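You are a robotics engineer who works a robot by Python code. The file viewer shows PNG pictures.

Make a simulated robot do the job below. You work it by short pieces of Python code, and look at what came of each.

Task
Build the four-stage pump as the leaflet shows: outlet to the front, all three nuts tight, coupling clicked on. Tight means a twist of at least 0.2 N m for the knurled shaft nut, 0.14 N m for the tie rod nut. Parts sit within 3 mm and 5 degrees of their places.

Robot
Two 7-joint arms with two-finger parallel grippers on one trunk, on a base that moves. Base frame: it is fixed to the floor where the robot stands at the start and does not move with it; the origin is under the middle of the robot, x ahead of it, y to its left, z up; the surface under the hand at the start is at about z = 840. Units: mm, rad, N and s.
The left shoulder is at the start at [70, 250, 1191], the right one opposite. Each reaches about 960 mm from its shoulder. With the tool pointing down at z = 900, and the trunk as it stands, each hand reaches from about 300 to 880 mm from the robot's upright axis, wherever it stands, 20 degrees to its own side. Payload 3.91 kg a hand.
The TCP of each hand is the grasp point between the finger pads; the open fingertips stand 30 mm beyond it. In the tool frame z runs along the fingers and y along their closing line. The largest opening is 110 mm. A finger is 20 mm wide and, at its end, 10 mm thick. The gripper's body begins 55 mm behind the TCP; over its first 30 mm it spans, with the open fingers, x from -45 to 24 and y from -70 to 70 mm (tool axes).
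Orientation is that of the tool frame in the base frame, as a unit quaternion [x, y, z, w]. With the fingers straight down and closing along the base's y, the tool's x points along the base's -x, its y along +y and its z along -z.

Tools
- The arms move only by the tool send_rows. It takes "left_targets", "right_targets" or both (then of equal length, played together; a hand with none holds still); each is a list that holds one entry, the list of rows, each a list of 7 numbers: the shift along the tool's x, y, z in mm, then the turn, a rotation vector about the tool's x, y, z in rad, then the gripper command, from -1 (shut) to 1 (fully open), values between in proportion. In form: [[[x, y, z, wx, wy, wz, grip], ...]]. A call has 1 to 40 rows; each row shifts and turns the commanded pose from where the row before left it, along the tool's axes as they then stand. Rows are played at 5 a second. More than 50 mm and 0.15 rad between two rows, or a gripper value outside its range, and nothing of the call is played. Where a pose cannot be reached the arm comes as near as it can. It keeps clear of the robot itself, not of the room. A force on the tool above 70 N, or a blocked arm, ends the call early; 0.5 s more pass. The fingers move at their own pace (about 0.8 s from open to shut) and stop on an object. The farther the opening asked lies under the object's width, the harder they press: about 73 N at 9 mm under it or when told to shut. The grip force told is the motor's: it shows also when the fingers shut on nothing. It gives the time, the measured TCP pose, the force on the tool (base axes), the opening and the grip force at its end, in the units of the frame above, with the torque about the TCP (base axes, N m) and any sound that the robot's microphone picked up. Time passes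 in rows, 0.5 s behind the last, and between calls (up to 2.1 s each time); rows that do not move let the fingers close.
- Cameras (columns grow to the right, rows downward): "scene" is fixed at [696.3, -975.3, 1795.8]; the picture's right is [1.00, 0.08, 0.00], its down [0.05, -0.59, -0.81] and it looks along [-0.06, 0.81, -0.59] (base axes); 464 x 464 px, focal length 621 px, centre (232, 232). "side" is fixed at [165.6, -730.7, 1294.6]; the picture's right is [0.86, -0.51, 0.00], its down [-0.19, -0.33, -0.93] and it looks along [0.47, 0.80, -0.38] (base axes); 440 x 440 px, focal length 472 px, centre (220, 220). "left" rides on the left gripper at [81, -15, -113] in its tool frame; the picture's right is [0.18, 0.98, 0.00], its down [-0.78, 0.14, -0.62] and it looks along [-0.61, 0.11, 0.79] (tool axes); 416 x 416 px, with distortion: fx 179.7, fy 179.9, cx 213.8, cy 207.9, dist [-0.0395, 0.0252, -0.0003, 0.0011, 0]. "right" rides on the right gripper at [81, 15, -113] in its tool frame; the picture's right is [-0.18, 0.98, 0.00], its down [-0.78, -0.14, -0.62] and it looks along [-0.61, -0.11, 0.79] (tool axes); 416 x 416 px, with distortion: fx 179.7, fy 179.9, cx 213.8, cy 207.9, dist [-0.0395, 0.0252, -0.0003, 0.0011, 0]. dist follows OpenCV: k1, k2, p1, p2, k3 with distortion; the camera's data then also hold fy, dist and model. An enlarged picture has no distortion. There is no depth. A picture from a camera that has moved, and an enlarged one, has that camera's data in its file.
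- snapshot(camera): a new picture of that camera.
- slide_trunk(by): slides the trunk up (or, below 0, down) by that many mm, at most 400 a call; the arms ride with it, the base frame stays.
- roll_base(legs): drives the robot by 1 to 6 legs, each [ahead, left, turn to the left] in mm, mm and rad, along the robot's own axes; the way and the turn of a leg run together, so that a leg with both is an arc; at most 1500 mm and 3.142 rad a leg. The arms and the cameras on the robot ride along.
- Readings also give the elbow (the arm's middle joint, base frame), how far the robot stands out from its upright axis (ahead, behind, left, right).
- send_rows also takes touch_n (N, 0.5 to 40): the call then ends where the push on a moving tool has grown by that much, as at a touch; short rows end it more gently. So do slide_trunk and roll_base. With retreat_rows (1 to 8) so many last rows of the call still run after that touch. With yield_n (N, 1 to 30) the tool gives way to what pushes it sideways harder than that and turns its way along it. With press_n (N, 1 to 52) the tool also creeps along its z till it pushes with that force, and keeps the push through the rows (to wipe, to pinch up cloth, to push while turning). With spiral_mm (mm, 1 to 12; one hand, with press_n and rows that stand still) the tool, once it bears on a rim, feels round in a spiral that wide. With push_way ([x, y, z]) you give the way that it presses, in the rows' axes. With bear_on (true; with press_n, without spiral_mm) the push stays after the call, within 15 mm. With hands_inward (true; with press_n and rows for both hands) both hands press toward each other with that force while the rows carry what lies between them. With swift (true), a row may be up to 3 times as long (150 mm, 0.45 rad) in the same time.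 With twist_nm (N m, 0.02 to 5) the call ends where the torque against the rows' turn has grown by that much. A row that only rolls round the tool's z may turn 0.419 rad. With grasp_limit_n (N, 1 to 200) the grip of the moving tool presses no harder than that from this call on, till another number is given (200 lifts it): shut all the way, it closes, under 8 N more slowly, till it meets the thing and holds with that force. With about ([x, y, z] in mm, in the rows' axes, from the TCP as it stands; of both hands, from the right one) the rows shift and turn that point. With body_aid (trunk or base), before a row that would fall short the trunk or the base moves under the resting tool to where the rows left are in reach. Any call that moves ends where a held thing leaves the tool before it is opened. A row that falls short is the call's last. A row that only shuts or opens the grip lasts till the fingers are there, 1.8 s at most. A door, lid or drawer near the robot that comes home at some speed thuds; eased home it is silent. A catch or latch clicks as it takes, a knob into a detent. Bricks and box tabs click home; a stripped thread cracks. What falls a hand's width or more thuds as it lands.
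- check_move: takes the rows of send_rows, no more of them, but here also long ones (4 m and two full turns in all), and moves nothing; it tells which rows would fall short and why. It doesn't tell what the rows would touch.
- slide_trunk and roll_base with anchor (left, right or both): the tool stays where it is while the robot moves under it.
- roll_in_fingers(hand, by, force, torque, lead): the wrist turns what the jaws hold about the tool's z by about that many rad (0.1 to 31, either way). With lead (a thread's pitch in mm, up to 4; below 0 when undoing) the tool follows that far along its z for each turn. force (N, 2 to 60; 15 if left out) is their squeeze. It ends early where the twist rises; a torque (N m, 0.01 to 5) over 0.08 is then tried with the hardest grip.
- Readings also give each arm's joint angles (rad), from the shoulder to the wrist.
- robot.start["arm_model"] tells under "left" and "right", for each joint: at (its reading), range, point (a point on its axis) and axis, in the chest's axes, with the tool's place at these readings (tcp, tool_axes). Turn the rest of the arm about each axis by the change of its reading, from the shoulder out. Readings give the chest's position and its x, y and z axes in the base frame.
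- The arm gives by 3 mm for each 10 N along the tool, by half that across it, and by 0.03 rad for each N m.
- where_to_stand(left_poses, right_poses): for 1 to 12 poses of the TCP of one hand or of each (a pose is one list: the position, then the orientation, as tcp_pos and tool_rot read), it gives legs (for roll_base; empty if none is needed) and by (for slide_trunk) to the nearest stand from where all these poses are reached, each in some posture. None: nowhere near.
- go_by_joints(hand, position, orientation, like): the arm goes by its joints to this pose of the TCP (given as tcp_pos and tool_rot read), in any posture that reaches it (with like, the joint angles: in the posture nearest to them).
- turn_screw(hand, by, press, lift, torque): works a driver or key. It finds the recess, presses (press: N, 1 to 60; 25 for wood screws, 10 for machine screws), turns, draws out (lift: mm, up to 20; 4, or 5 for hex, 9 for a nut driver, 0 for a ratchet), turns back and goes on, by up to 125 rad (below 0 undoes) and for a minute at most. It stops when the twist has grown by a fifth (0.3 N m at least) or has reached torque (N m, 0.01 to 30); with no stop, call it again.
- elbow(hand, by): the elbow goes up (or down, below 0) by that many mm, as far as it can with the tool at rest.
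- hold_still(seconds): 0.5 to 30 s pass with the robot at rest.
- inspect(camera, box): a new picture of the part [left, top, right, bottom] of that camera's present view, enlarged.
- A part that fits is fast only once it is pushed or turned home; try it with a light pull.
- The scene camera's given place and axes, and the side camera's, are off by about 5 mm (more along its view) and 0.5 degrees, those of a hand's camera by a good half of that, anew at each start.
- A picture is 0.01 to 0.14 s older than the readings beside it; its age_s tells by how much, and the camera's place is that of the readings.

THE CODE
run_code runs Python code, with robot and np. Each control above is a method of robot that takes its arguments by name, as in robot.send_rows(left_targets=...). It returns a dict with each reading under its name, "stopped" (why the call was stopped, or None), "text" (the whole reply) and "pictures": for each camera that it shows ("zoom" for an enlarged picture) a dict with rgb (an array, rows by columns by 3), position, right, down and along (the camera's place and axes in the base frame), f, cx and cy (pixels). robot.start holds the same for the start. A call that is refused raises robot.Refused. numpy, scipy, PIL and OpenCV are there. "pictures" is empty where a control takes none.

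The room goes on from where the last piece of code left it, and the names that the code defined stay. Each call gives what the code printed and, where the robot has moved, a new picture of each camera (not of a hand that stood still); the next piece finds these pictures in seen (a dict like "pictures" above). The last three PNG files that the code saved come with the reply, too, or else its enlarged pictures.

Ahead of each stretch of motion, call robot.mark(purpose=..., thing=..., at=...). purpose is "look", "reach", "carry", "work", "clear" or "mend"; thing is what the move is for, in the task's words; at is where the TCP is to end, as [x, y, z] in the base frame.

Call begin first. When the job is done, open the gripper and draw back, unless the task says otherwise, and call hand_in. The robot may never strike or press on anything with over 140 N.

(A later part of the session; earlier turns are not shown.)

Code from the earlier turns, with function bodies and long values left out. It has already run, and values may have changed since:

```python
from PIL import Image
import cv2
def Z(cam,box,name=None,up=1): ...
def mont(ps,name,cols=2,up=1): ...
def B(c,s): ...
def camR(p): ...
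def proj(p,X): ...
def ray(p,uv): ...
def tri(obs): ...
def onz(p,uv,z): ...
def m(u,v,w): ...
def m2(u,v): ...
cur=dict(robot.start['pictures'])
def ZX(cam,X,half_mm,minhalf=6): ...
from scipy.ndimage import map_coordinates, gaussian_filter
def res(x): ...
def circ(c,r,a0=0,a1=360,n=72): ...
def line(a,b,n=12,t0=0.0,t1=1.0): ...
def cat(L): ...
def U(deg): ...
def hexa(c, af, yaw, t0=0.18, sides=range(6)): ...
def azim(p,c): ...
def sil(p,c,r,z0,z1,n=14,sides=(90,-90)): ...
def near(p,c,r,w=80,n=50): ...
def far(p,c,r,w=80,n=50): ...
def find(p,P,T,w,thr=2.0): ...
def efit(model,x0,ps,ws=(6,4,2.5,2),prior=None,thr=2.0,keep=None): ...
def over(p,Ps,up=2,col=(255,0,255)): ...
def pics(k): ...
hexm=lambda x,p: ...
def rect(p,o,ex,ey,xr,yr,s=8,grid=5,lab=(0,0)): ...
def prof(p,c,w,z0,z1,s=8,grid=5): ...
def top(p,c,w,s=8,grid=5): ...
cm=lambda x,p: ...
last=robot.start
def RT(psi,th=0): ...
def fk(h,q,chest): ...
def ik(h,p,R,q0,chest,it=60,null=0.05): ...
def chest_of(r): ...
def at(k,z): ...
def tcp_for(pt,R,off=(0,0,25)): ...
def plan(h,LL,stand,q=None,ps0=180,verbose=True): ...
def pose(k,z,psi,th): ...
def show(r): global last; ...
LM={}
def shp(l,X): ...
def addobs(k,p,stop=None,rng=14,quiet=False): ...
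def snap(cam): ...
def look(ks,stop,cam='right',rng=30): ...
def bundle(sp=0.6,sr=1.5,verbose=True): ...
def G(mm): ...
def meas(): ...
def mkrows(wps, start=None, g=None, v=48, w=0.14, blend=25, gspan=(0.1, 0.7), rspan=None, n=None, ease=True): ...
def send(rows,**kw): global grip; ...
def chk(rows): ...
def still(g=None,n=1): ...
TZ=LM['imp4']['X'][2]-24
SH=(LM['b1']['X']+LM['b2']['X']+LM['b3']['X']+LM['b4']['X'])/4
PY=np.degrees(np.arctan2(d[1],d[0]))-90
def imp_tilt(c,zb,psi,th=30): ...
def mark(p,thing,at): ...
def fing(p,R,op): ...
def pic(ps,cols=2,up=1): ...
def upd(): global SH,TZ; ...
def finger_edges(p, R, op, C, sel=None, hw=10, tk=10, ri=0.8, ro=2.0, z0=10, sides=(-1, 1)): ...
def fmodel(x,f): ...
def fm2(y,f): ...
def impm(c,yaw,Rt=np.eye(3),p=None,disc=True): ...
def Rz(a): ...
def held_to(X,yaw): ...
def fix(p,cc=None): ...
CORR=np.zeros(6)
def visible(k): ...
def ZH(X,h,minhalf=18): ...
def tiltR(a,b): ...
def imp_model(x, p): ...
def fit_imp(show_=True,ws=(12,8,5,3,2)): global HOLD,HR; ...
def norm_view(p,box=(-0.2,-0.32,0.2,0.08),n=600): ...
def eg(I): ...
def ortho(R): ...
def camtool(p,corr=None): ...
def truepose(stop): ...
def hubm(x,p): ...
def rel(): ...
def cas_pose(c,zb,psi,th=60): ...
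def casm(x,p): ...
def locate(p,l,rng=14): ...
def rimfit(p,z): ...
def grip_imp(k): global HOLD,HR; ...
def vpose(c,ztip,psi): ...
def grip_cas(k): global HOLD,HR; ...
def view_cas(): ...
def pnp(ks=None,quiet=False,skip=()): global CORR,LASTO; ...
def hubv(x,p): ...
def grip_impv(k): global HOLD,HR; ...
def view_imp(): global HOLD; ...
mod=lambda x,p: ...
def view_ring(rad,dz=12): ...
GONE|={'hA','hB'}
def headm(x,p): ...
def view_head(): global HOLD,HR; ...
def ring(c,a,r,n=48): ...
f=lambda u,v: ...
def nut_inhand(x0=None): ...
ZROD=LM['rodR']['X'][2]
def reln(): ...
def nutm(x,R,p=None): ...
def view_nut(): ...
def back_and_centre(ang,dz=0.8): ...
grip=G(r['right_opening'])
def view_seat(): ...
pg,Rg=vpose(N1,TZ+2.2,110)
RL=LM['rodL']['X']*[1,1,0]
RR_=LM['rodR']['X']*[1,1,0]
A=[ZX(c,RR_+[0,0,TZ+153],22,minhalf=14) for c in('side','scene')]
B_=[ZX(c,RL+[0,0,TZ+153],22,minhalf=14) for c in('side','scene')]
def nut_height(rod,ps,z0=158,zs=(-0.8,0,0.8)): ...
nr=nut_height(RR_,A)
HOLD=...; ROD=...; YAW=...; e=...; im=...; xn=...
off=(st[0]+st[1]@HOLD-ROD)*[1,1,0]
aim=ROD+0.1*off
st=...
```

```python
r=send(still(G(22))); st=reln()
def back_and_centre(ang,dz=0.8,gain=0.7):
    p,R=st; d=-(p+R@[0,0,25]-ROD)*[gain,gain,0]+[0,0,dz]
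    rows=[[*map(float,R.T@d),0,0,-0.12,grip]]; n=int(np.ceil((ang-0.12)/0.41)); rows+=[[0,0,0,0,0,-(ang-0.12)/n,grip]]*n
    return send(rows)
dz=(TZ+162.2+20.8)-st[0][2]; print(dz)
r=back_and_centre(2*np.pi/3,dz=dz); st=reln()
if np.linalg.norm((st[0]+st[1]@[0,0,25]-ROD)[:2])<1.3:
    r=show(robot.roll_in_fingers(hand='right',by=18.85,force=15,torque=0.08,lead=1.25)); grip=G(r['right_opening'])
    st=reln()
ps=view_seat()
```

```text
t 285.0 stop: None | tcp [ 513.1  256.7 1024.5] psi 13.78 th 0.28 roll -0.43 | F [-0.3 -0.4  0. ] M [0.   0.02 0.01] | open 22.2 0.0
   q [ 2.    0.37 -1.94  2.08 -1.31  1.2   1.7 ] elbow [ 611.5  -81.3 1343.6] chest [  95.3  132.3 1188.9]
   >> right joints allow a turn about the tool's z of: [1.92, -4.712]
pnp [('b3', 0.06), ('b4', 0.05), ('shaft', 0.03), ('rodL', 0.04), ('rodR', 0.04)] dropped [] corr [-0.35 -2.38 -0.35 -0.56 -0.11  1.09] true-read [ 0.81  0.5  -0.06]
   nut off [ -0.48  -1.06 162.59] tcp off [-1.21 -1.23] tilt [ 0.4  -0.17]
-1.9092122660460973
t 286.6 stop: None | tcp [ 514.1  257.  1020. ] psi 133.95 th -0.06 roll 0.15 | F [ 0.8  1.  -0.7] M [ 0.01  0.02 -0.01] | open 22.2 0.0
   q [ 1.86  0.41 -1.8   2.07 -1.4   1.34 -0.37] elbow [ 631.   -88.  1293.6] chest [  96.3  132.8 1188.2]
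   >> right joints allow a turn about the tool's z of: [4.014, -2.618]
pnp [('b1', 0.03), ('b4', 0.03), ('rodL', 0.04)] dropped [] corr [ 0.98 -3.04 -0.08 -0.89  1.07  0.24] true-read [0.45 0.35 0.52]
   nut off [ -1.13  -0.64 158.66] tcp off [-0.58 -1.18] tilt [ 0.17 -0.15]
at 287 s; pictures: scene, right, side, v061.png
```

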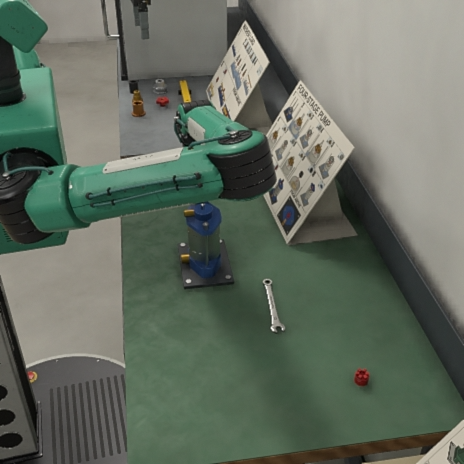

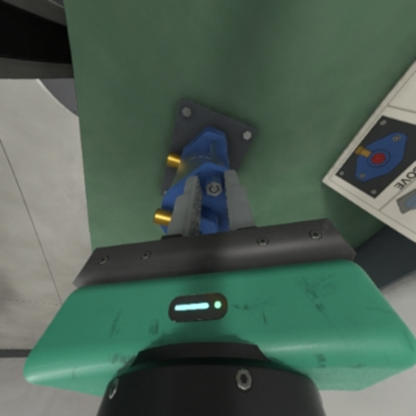

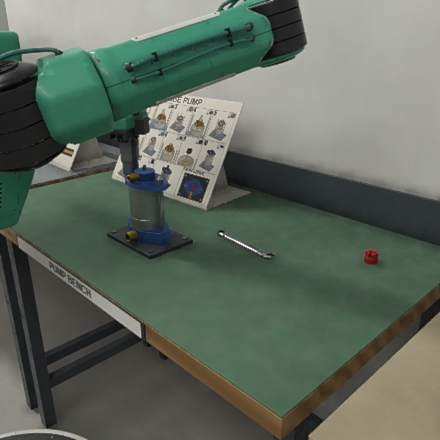

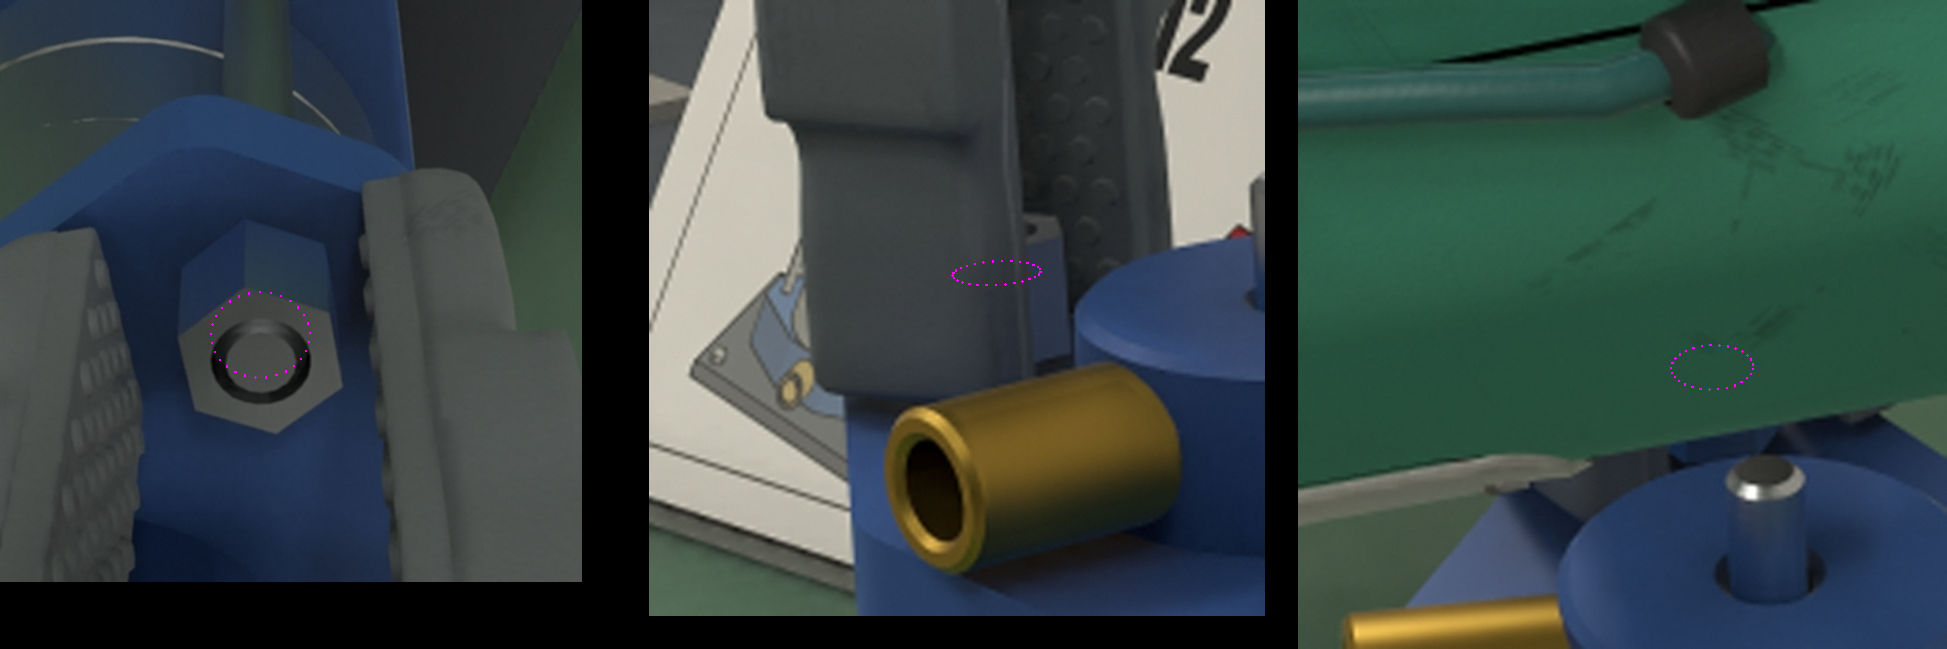

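```python
p,R=st
r=send([[*map(float,R.T@[0.45,1.0,2.3]),0,0,0,grip]]); st=reln()
r=show(robot.roll_in_fingers(hand='right',by=18.85,force=15,torque=0.08,lead=1.25)); grip=G(r['right_opening'])
st=reln(); ps=view_seat()
```

```text
t 287.1 stop: None | tcp [ 513.2  258.8 1022.9] psi 133.69 th -0.06 roll 0.15 | F [0.2 0.6 0.4] M [-0.01 -0.01  0.01] | open 22.2 0.1
   q [ 1.86  0.41 -1.8   2.07 -1.39  1.35 -0.36] elbow [ 631.4  -86.6 1288.5] chest [  96.2  132.7 1188.3]
   >> right joints allow a turn about the tool's z of: [4.014, -2.618]
pnp [('b1', 0.02), ('b4', 0.03), ('rodL', 0.01)] dropped [] corr [ 0.26 -1.75 -1.03 -0.1   0.16  0.28] true-read [ 0.87 -1.15  0.1 ]
   nut off [ -1.59  -0.35 161.15] tcp off [-1.05 -0.89] tilt [ 0.13 -0.16]
t 325.4 stop: the twist at the wrist rose to the torque asked for | tcp [ 513.3  259.6 1023.6] psi 220.50 th -0.04 roll 0.11 | F [ 1.  -0.6  0. ] M [0.02 0.01 0.02] | open 21.1 0.1
   q [ 1.77  0.42 -1.71  2.07 -1.44  1.43 -1.87] elbow [ 638.6  -87.3 1260.3] chest [  96.1  132.7 1188.3]
   >> fingers rolled: 7.924
   >> strokes: 8
   >> stopped: the twist at the wrist rose to the torque asked for
pnp [('b1', 0.02), ('b2', 0.03), ('shaft', 0.03), ('rodL', 0.01), ('rodR', 0.03)] dropped [] corr [-0.2  -1.47  0.57 -0.   -0.28 -0.41] true-read [ 1.46 -0.54 -1.56]
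   nut off [ -1.05   0.01 160.19] tcp off [-0.47  0.52] tilt [0.13 0.08]
at 325 s; pictures: scene, right, side, v062.png
```

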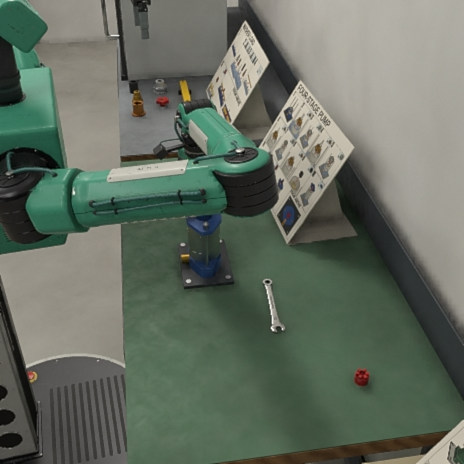

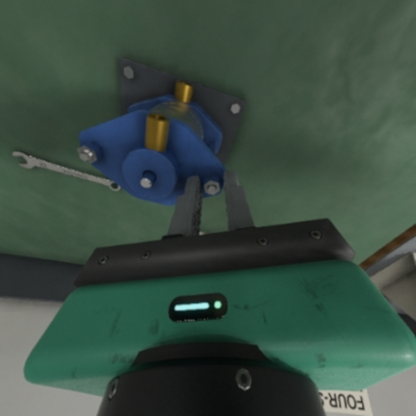

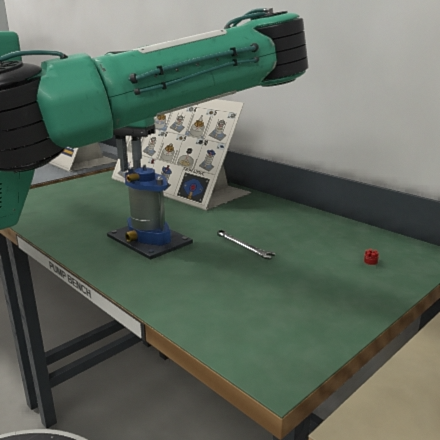

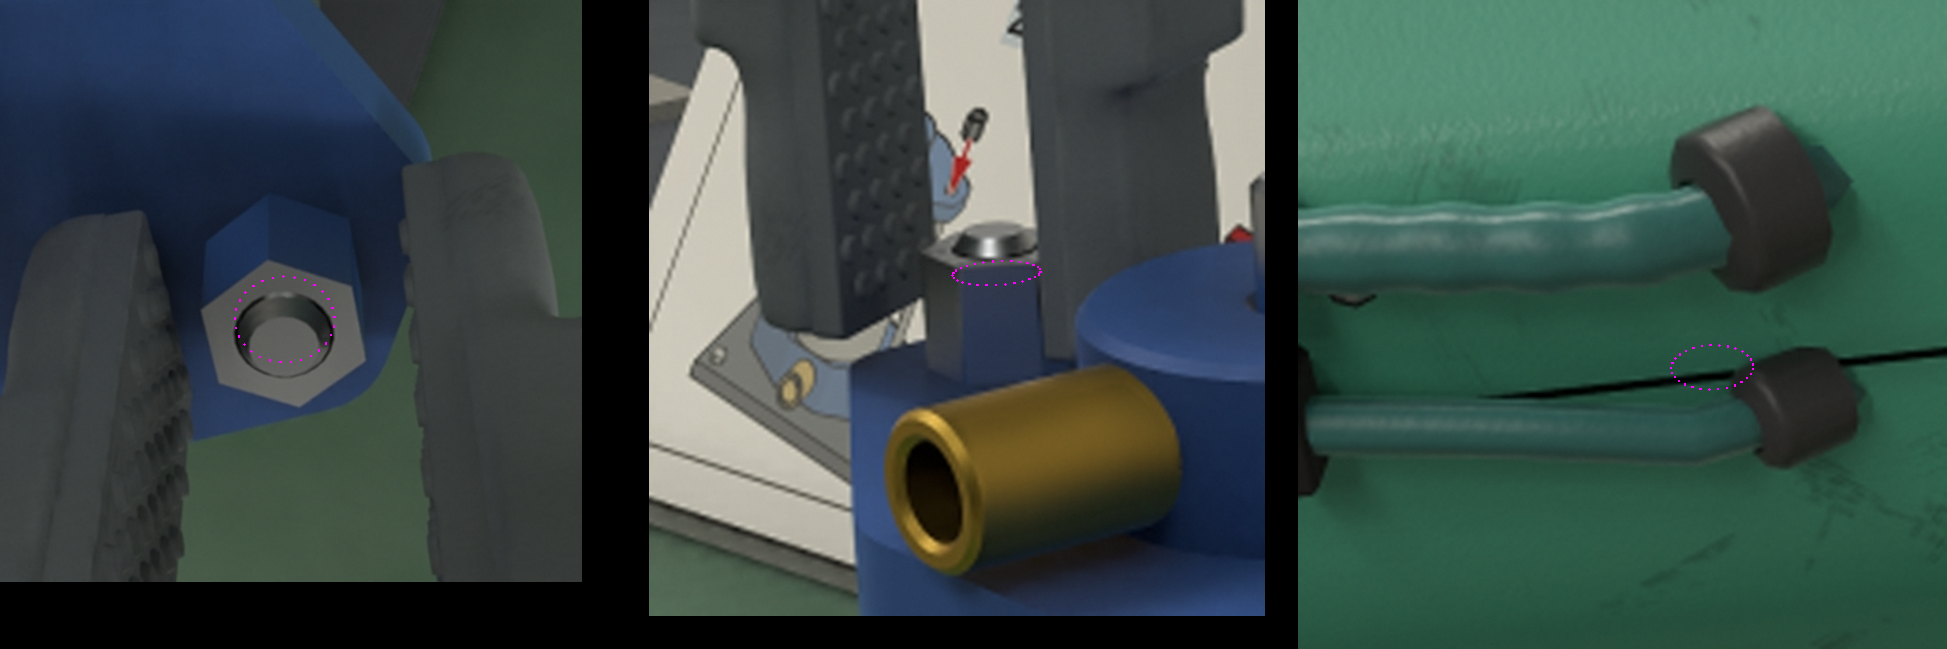

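```python
def nutfit(rod,z0,yaw0):
    X=rod+[0,0,TZ+z0]; hh=ZH(X,16,minhalf=14); a=azim(hh,X); best=None
    for y in yaw0:
        for dz in (-0.7,0,0.7):
            sd=[i for i in range(6) if np.cos(np.radians(y+60*i+30-a))>-0.8]
            mod=lambda x,p: hexa(rod+[0,0,TZ+x[0]]+x[2]*U(a+90),13.05,x[1],sides=sd)
            x,e=efit(mod,[z0+dz,y,0],[hh],ws=(6,3,2),thr=0.6)
            P,T=mod(x,hh); uv=proj(fix(hh),P); g=np.linalg.norm(np.stack(np.gradient(hh['sm'],axis=(0,1))),axis=(0,3)); sc=np.sqrt(map_coordinates(g,[uv[:,1]-.5,uv[:,0]-.5],order=1)).mean()
            if best is None or sc>best[0]: best=(sc,x,e)
    print('   nut top %.2f yaw %.1f side %.2f'%(best[1][0],best[1][1]%60,best[1][2]),best[2]); return best[1]
xl=nutfit(RL,160.6,[215,220,225]); xr=nutfit(RR_,157.65,[21])
def hop(rod,psi,ztip,op=24):
    p,R=st; pt,Rt=vpose(rod,TZ+ztip,psi); h=TZ+178.5+14+30
    rows=mkrows([(np.array([p[0],p[1],h+4]),R),(np.array([pt[0],pt[1],h+4]),Rt),(pt,Rt)],start=st,g=G(op),blend=16,v=36,w=0.145)
    assert 'every row' in chk(rows); return send(rows)
ROD=RR_; HOLD=np.array([0,0,21.5])
mark('mend','ease the right tie rod nut so that the head sits level',ROD+[0,0,TZ+179.3])
r=hop(ROD,81.3,152); st=reln(); ps=view_seat()
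```

```text
nut top 160.59 yaw 40.3 side 0.04 0.1
   nut top 157.70 yaw 23.8 side 0.02 0.04
check: every row is in reach
t 330.3 stop: None | tcp [ 536.2  156.6 1019.2] psi 81.24 th -0.16 roll 0.01 | F [-0.5 -0.2  0.2] M [0.01 0.04 0.01] | open 24.1 0.0
   q [ 1.96  0.67 -1.92  2.24 -1.4   1.31  0.42] elbow [ 611.4 -194.9 1308.1] chest [  95.   132.3 1188.4]
   >> right joints allow a turn about the tool's z of: [2.618, -3.316]
pnp [('b3', 0.01), ('shaft', 0.02), ('rodL', 0.03), ('rodR', 0.04)] dropped [] corr [-0.19 -2.73 -0.17  0.34 -0.61 -1.3 ] true-read [ 0.98 -0.01  0.47]
   nut off [ -2.69  -1.   158.64] tcp off [-2.69 -1.01] tilt [-0.07  0.05]
at 330 s; pictures: scene, right, side, v063.png
```

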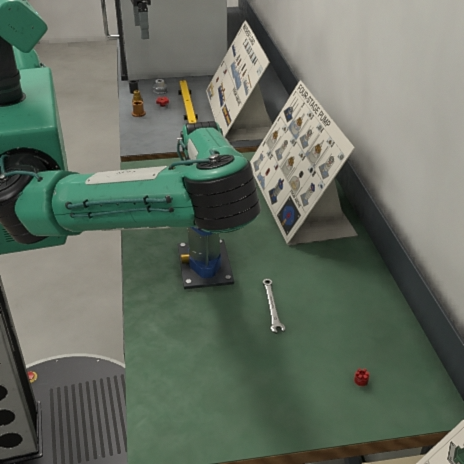

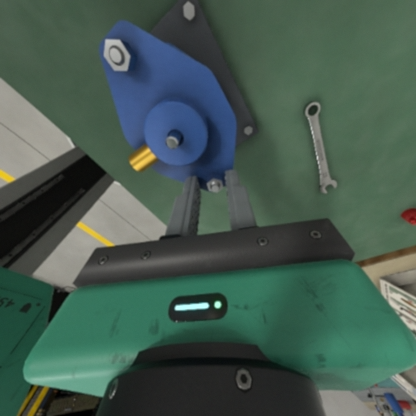

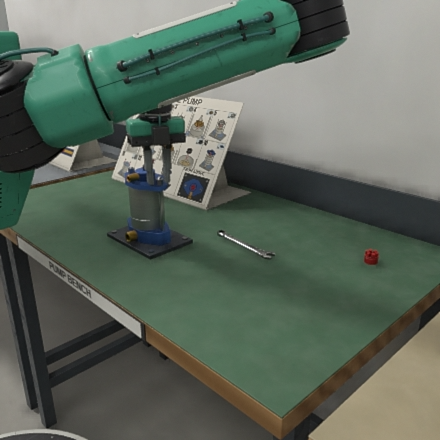

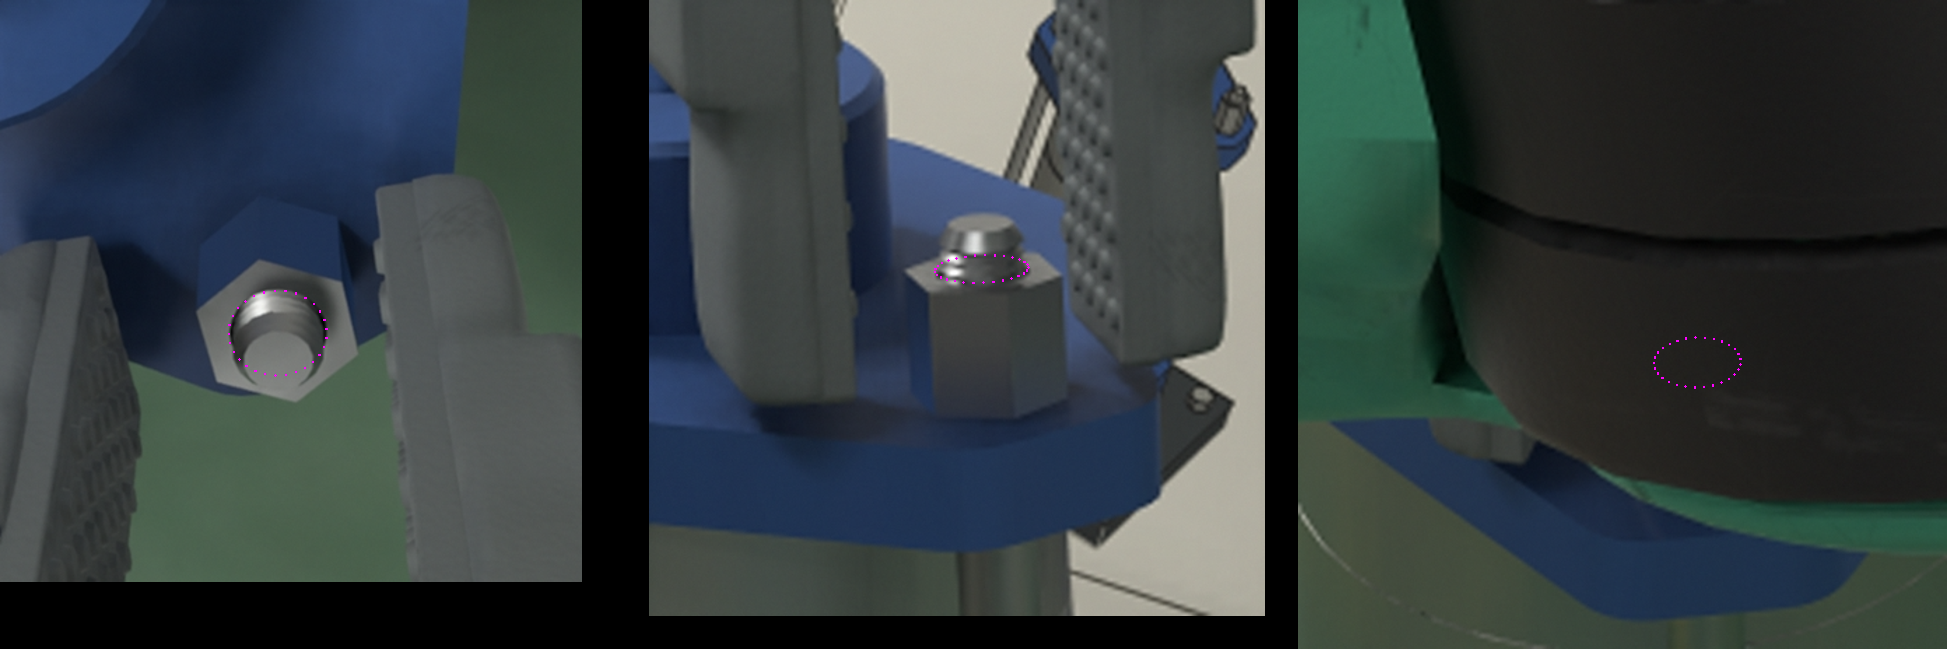

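```python
xr=nutfit(RR_,157.65,[22]); p,R=st
dpsi=(xr[1]-81.24+30)%60-30
r=send([[*map(float,R.T@[2.4,0.9,-0.7]),0,0,float(-np.radians(dpsi)),grip]]+still(-1),grasp_limit_n=60); st=reln()
ang=np.radians(150); steps=np.array([0.1,0.15,0.25]+[0.353]*6); steps*=ang/steps.sum()
r=send([[0,0,float(-a*1.25/2/np.pi) if a<0.15 else 0,0,0,float(-a),-1] for a in steps],twist_nm=0.9)
st=reln(); xr=nutfit(RR_,158.2,[xr[1]+150,xr[1]+140])
pic([ZH(RR_+[0,0,TZ+155],26),ZX('side',SH+[0,0,TZ+150],62),ZX('side',RL+[0,0,TZ+153],28)],3,1.4)
```

```text
nut top 157.81 yaw 23.7 side -0.01 0.01
t 331.4 stop: None | tcp [ 538.6  156.5 1020.2] psi 83.68 th -0.17 roll -0.15 | F [-5.1 -1.5 -0.2] M [ 0.02 -0.1   0.02] | open 12.2 57.9
   q [ 1.95  0.68 -1.92  2.23 -1.4   1.31  0.37] elbow [ 611.9 -195.1 1301.5] chest [  95.3  131.9 1188.3]
   >> right joints allow a turn about the tool's z of: [2.793, -3.316]
pnp [('b3', 0.04), ('shaft', 0.01), ('rodL', 0.04), ('rodR', 0.05)] dropped [] corr [-0.62 -2.98 -0.35 -1.68  0.46 -0.1 ] true-read [ 1.18  0.06 -0.36]
   nut off [ -0.14  -0.99 158.8 ] tcp off [-0.15 -0.98] tilt [0.06 0.19]
t 333.5 stop: None | tcp [ 539.9  157.3 1020.8] psi 233.49 th 0.31 roll 0.15 | F [-6.8  0.6 -0.7] M [ 0.04  0.18 -0.03] | open 12.2 57.9
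   q [ 1.85  0.7  -1.8   2.23 -1.43  1.4  -2.23] elbow [ 618.5 -200.8 1271.3] chest [  94.5  131.9 1188.1]
   >> right joints allow a turn about the tool's z of: [5.585, -0.698]
pnp [('b1', 0.01), ('b2', 0.02), ('b3', 0.01), ('rodR', 0.01)] dropped [] corr [ 0.16 -1.36  0.5  -0.47  0.28  0.04] true-read [ 0.56  0.88 -0.3 ]
   nut off [  0.52   0.59 159.46] tcp off [0.51 0.59] tilt [-0.05  0.21]
   nut top 158.07 yaw 54.0 side 0.05 0.24
at 334 s; pictures: scene, right, side, v064.png
```

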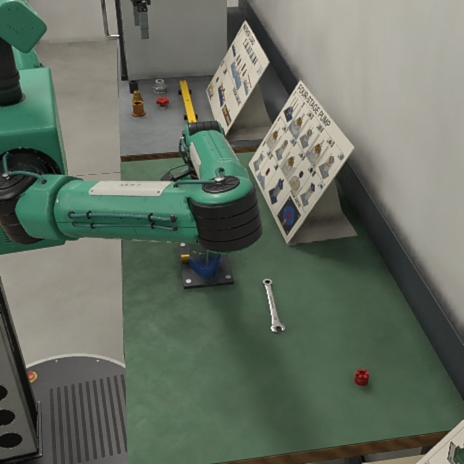

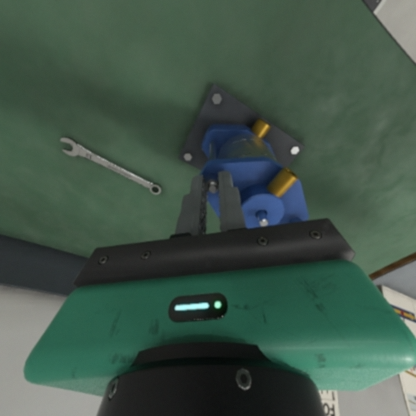

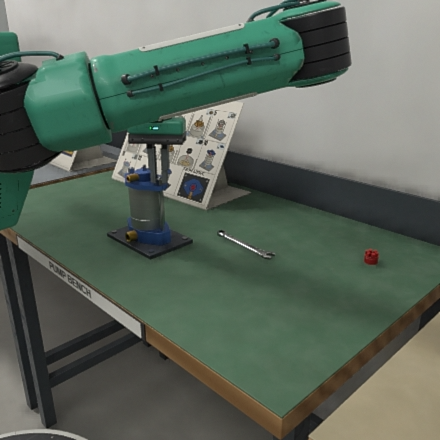

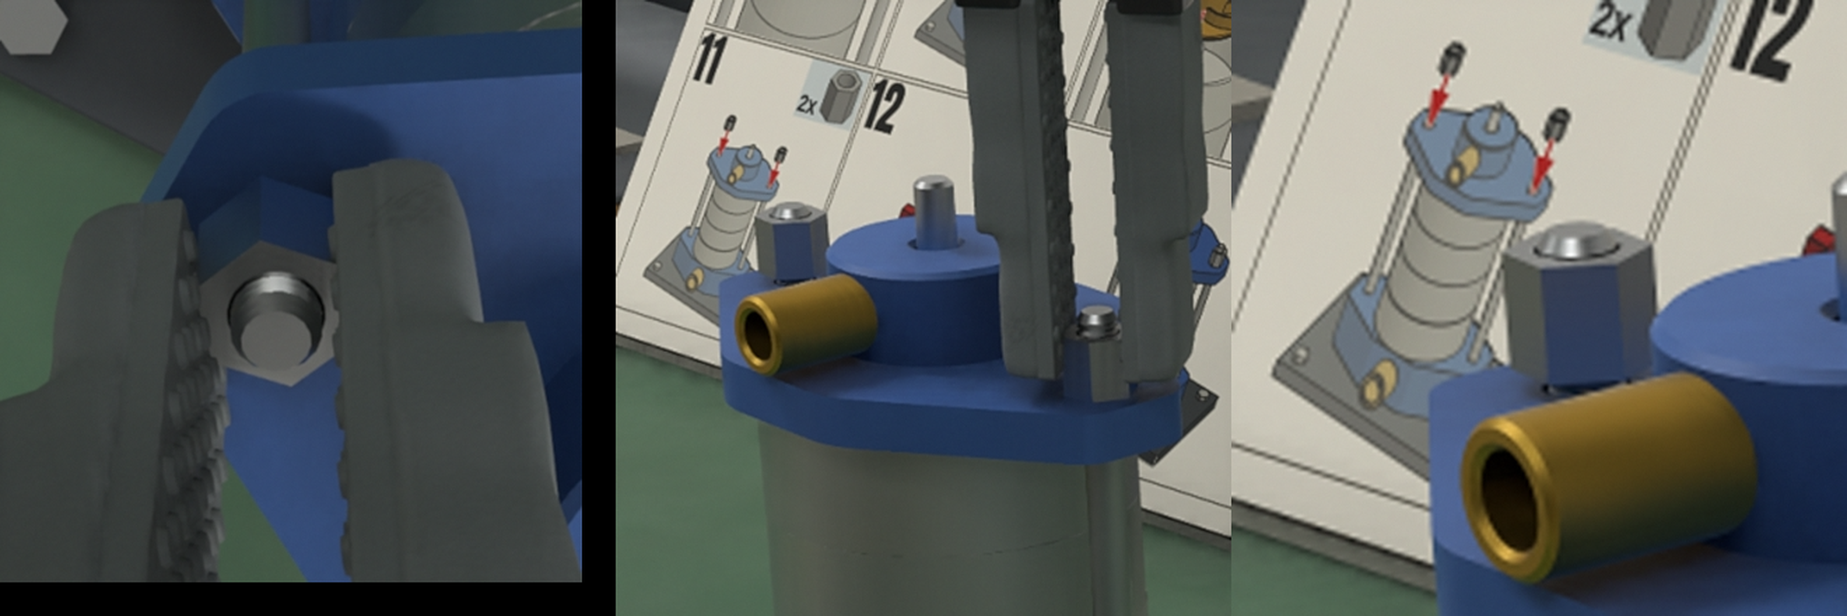

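```python
old=np.array(Image.open('v049.png'))[:572,1144:1716]
def cmp_head():
    q=ZX('side',SH+[0,0,TZ+135],70); new=np.array(Image.fromarray(q['rgb']).resize((572,572),Image.BICUBIC))
    up=lambda I: cv2.resize(I[70:400,90:540],None,fx=3,fy=3,interpolation=cv2.INTER_CUBIC)
    e=lambda I: cv2.Canny(cv2.GaussianBlur(up(I),(0,0),2.5),6,14)
    pic([np.stack([e(old),e(new),e(new)],-1)],1)
cmp_head()
```

```text
at 334 s; pictures: v065.png
```

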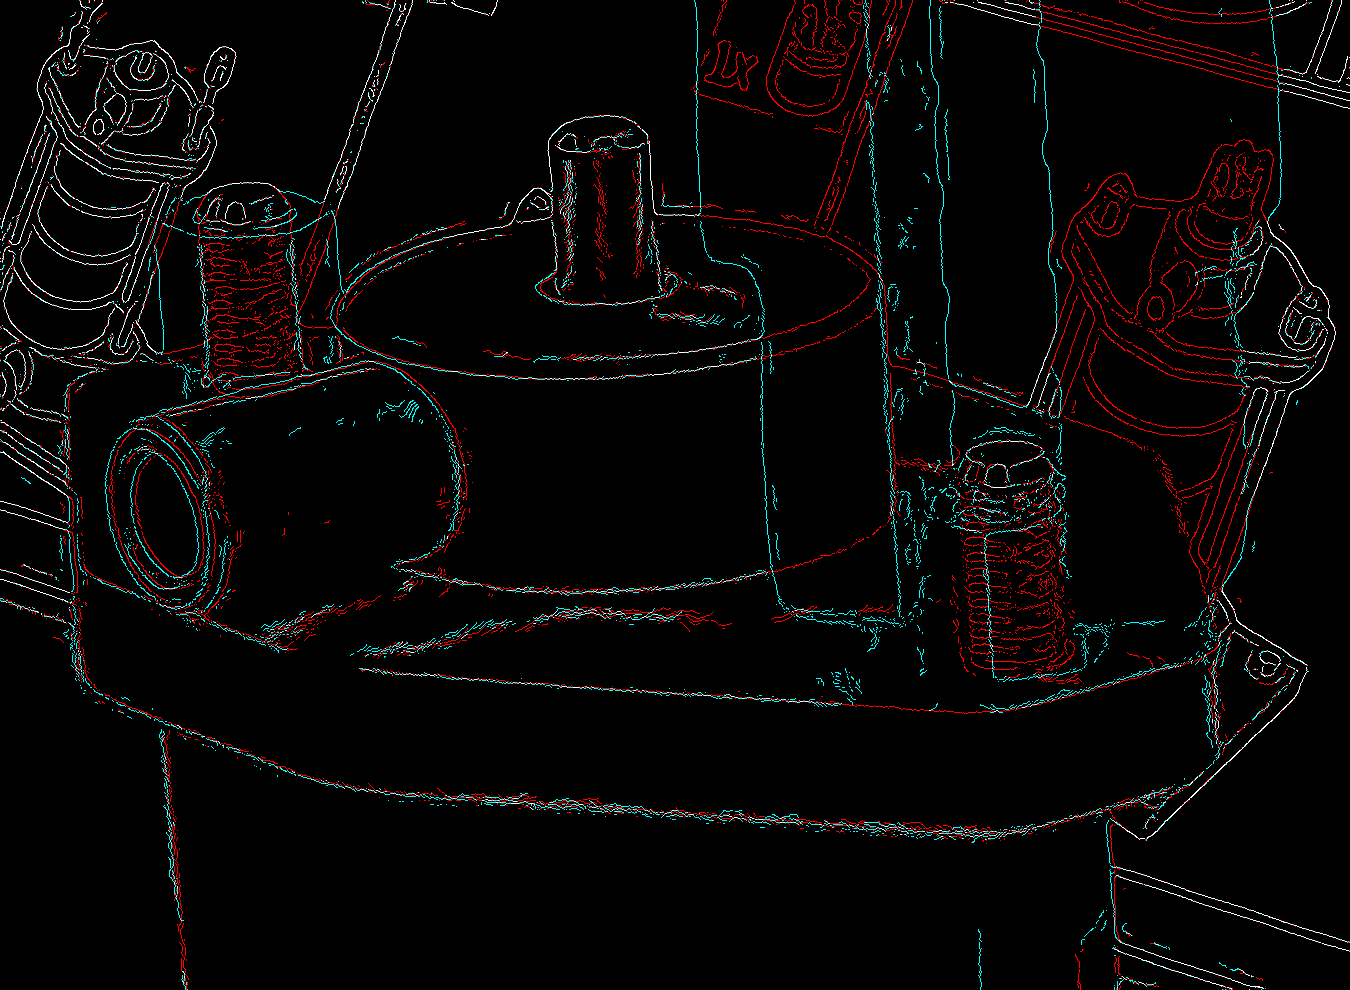

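```python
r=send(still(G(24))); st=pnp(quiet=True)
ROD=RL; mark('work','screw the left tie rod nut tight',ROD+[0,0,TZ+179])
r=hop(ROD,220.3,153); st=reln(); xl=nutfit(RL,160.6,[220])
def trim(ztip,yaw,gain=0.85):
    p,R=st; d=-(p+R@[0,0,25]-ROD)*[gain,gain,0]; d[2]=TZ+ztip+30-p[2]
    dpsi=(yaw-np.degrees(np.arctan2(R[0,1],-R[1,1]))+30)%60-30
    if np.linalg.norm(d[:2])<0.6 and abs(d[2])<1.0 and abs(dpsi)<4: return
    send([[*map(float,R.T@d),0,0,float(np.clip(-np.radians(dpsi),-0.14,0.14)),grip]])
trim(151.8,xl[1]); st=reln()
if np.linalg.norm((st[0]+st[1]@[0,0,25]-ROD)[:2])<1.5 and st[0][2]-30-TZ>150.2:
    r=show(robot.roll_in_fingers(hand='right',by=17,force=15,torque=0.24,lead=1.25)); grip=G(r['right_opening'])
    st=reln(); R=st[1]; xl=nutfit(RL,158,[np.degrees(np.arctan2(R[0,1],-R[1,1]))+a for a in(-8,0,8)])
ps=view_seat(); cmp_head()
```

```text
t 334.9 stop: None | tcp [ 539.7  157.6 1021.2] psi 233.49 th 0.36 roll 0.05 | F [-0.5 -0.6  0. ] M [-0.01 -0.01 -0.01] | open 23.9 0.0
   q [ 1.85  0.7  -1.8   2.23 -1.43  1.4  -2.23] elbow [ 619.4 -200.7 1270.6] chest [  96.1  132.4 1188. ]
   >> right joints allow a turn about the tool's z of: [5.585, -0.698]
check: every row is in reach
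t 337.0 stop: None | tcp [ 515.8  257.2 1021.4] psi 220.24 th -0.25 roll 0.03 | F [-0.1  0.3  0. ] M [ 0.02 -0.02  0.  ] | open 23.9 0.0
   q [ 1.85  0.41 -1.79  2.06 -1.4   1.36 -1.88] elbow [ 631.9  -89.9 1287.1] chest [  95.9  133.9 1187.4]
   >> right joints allow a turn about the tool's z of: [5.585, -1.047]
pnp [('b1', 0.01), ('b2', 0.03), ('shaft', 0.03), ('rodL', 0.03), ('rodR', 0.01)] dropped [] corr [ 0.21 -1.34  0.8  -2.29 -0.52 -0.62] true-read [ 0.72  1.3  -0.11]
   nut off [  1.35  -0.09 160.26] tcp off [ 1.35 -0.08] tilt [ 0.06 -0.08]
   nut top 160.54 yaw 40.2 side 0.04 0.21
t 337.4 stop: None | tcp [ 515.9  257.6 1021.6] psi 220.24 th -0.25 roll 0.03 | F [-0.5  0.4 -0.1] M [ 0.01  0.02 -0.04] | open 23.9 0.1
   q [ 1.85  0.41 -1.79  2.06 -1.4   1.36 -1.88] elbow [ 631.9  -89.9 1287.1] chest [  96.   133.8 1187.4]
   >> right joints allow a turn about the tool's z of: [5.585, -1.047]
pnp [('b1', 0.02), ('b2', 0.04), ('shaft', 0.04), ('rodL', 0.02), ('rodR', 0.03)] dropped [] corr [ 0.19 -1.32  0.91 -2.14 -0.55 -0.55] true-read [ 0.77  1.21 -0.06]
   nut off [  1.5    0.23 160.5 ] tcp off [1.51 0.24] tilt [ 0.09 -0.08]
at 337 s; pictures: scene, right, side, v066.png, v067.png
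```

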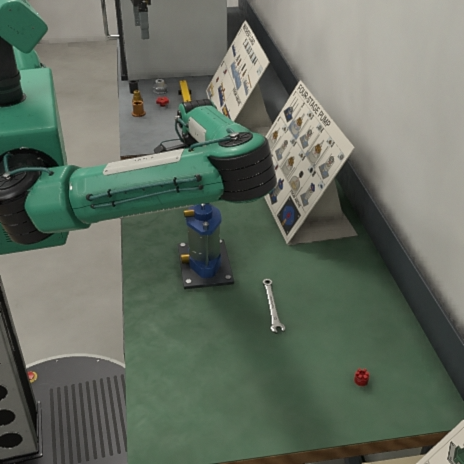

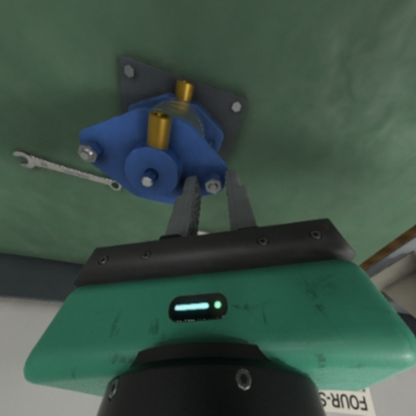

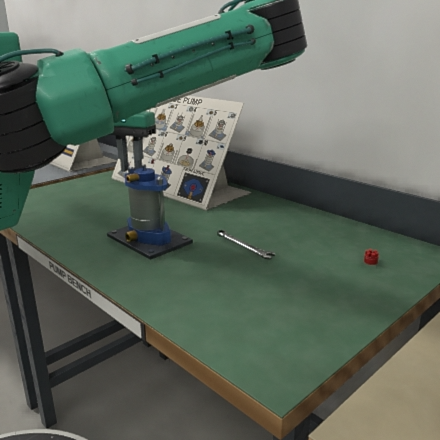

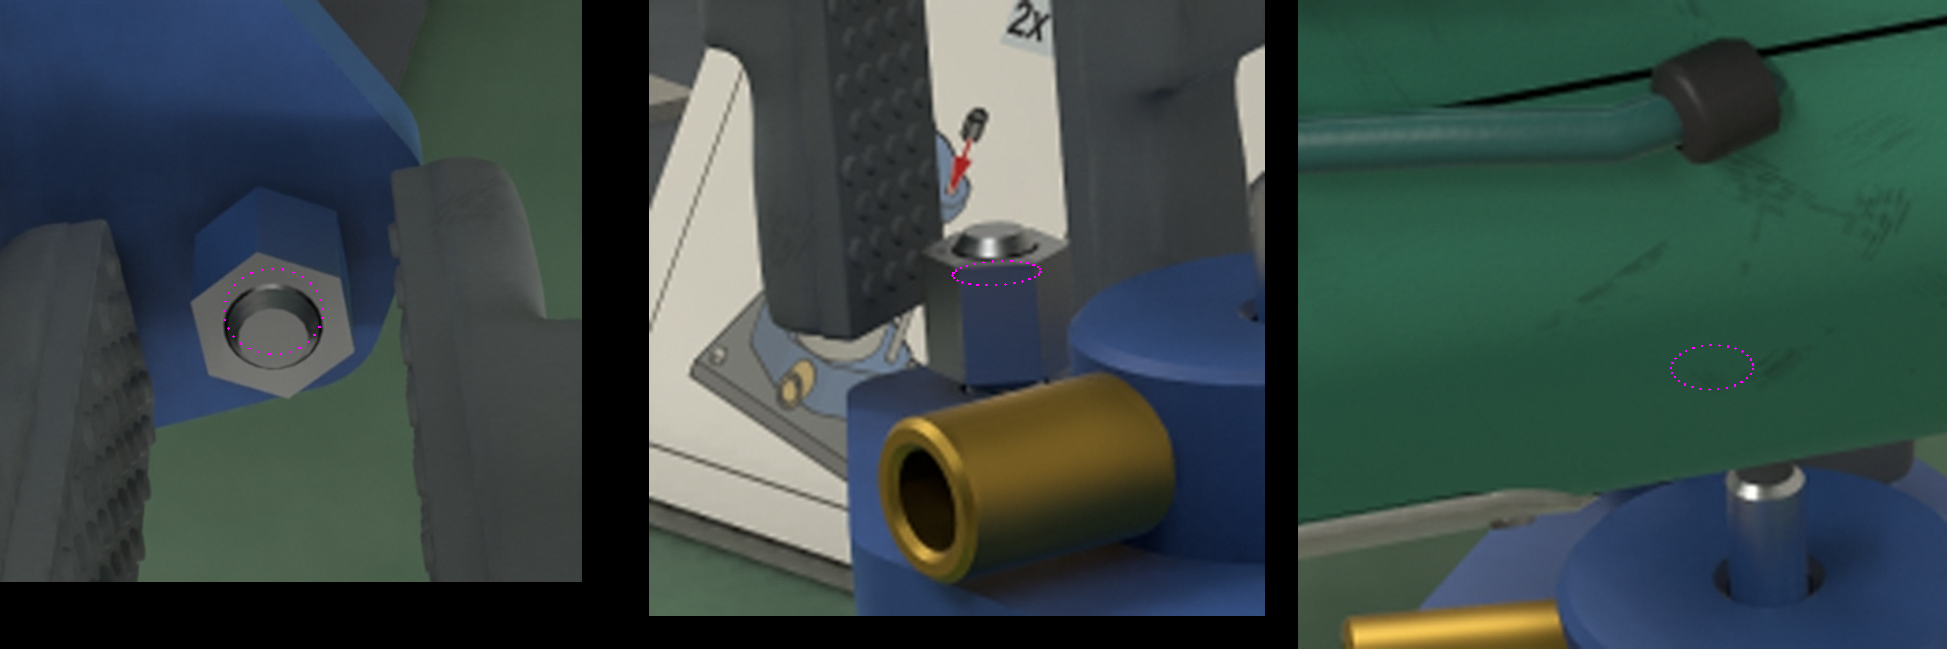

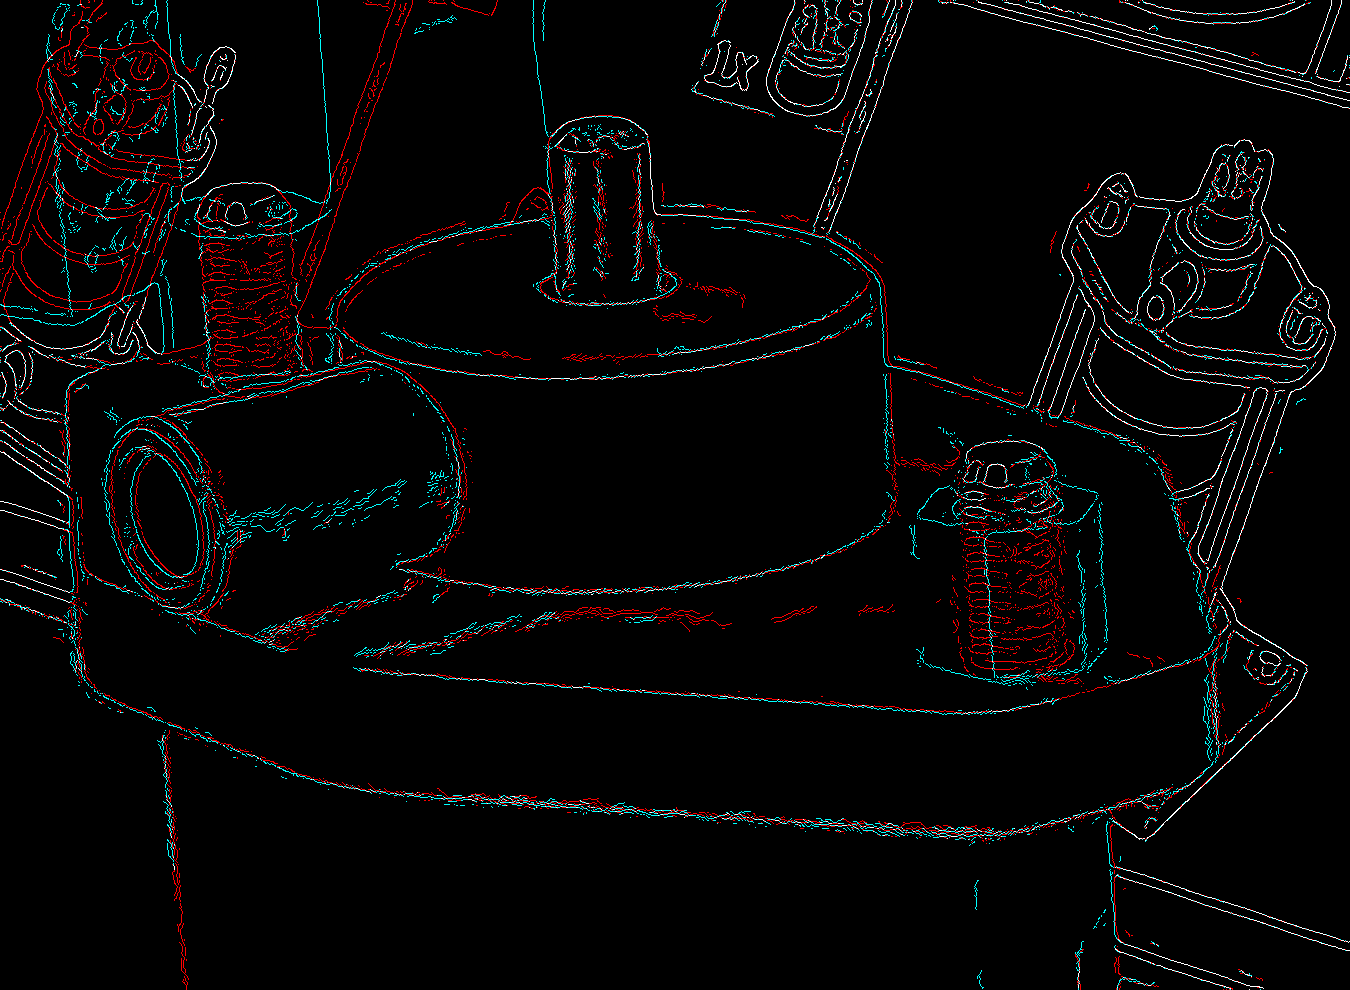

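```python
r=show(robot.roll_in_fingers(hand='right',by=17,force=15,torque=0.24,lead=1.25)); grip=G(r['right_opening'])
st=reln(); R=st[1]; xl=nutfit(RL,158,[np.degrees(np.arctan2(R[0,1],-R[1,1]))+a for a in(-8,0,8)])
ps=view_seat(); cmp_head()
```

```text
t 376.0 stop: the twist at the wrist rose to the torque asked for | tcp [ 514.   258.9 1020.4] psi 44.82 th -0.39 roll 0.34 | F [ 0.7 -0.5  0. ] M [-0.01  0.   -0.02] | open 21.3 0.2
   q [ 2.02  0.35 -1.97  2.06 -1.29  1.19  1.14] elbow [ 610.6  -71.1 1346.7] chest [  95.8  134.  1187.4]
   >> fingers rolled: 13.526
   >> strokes: 7
   >> stopped: the twist at the wrist rose to the torque asked for
pnp [('b1', 0.01), ('b3', 0.03), ('b4', 0.03), ('rodL', 0.03)] dropped [] corr [ 0.26 -2.37 -1.1  -0.99  0.77  0.34] true-read [ 0.16 -0.13 -0.06]
   nut off [ -1.03  -0.05 159.31] tcp off [-1.02 -0.08] tilt [-0.57 -0.03]
   nut top 157.98 yaw 44.4 side -0.02 0.23
at 376 s; pictures: scene, right, side, v068.png, v069.png
```

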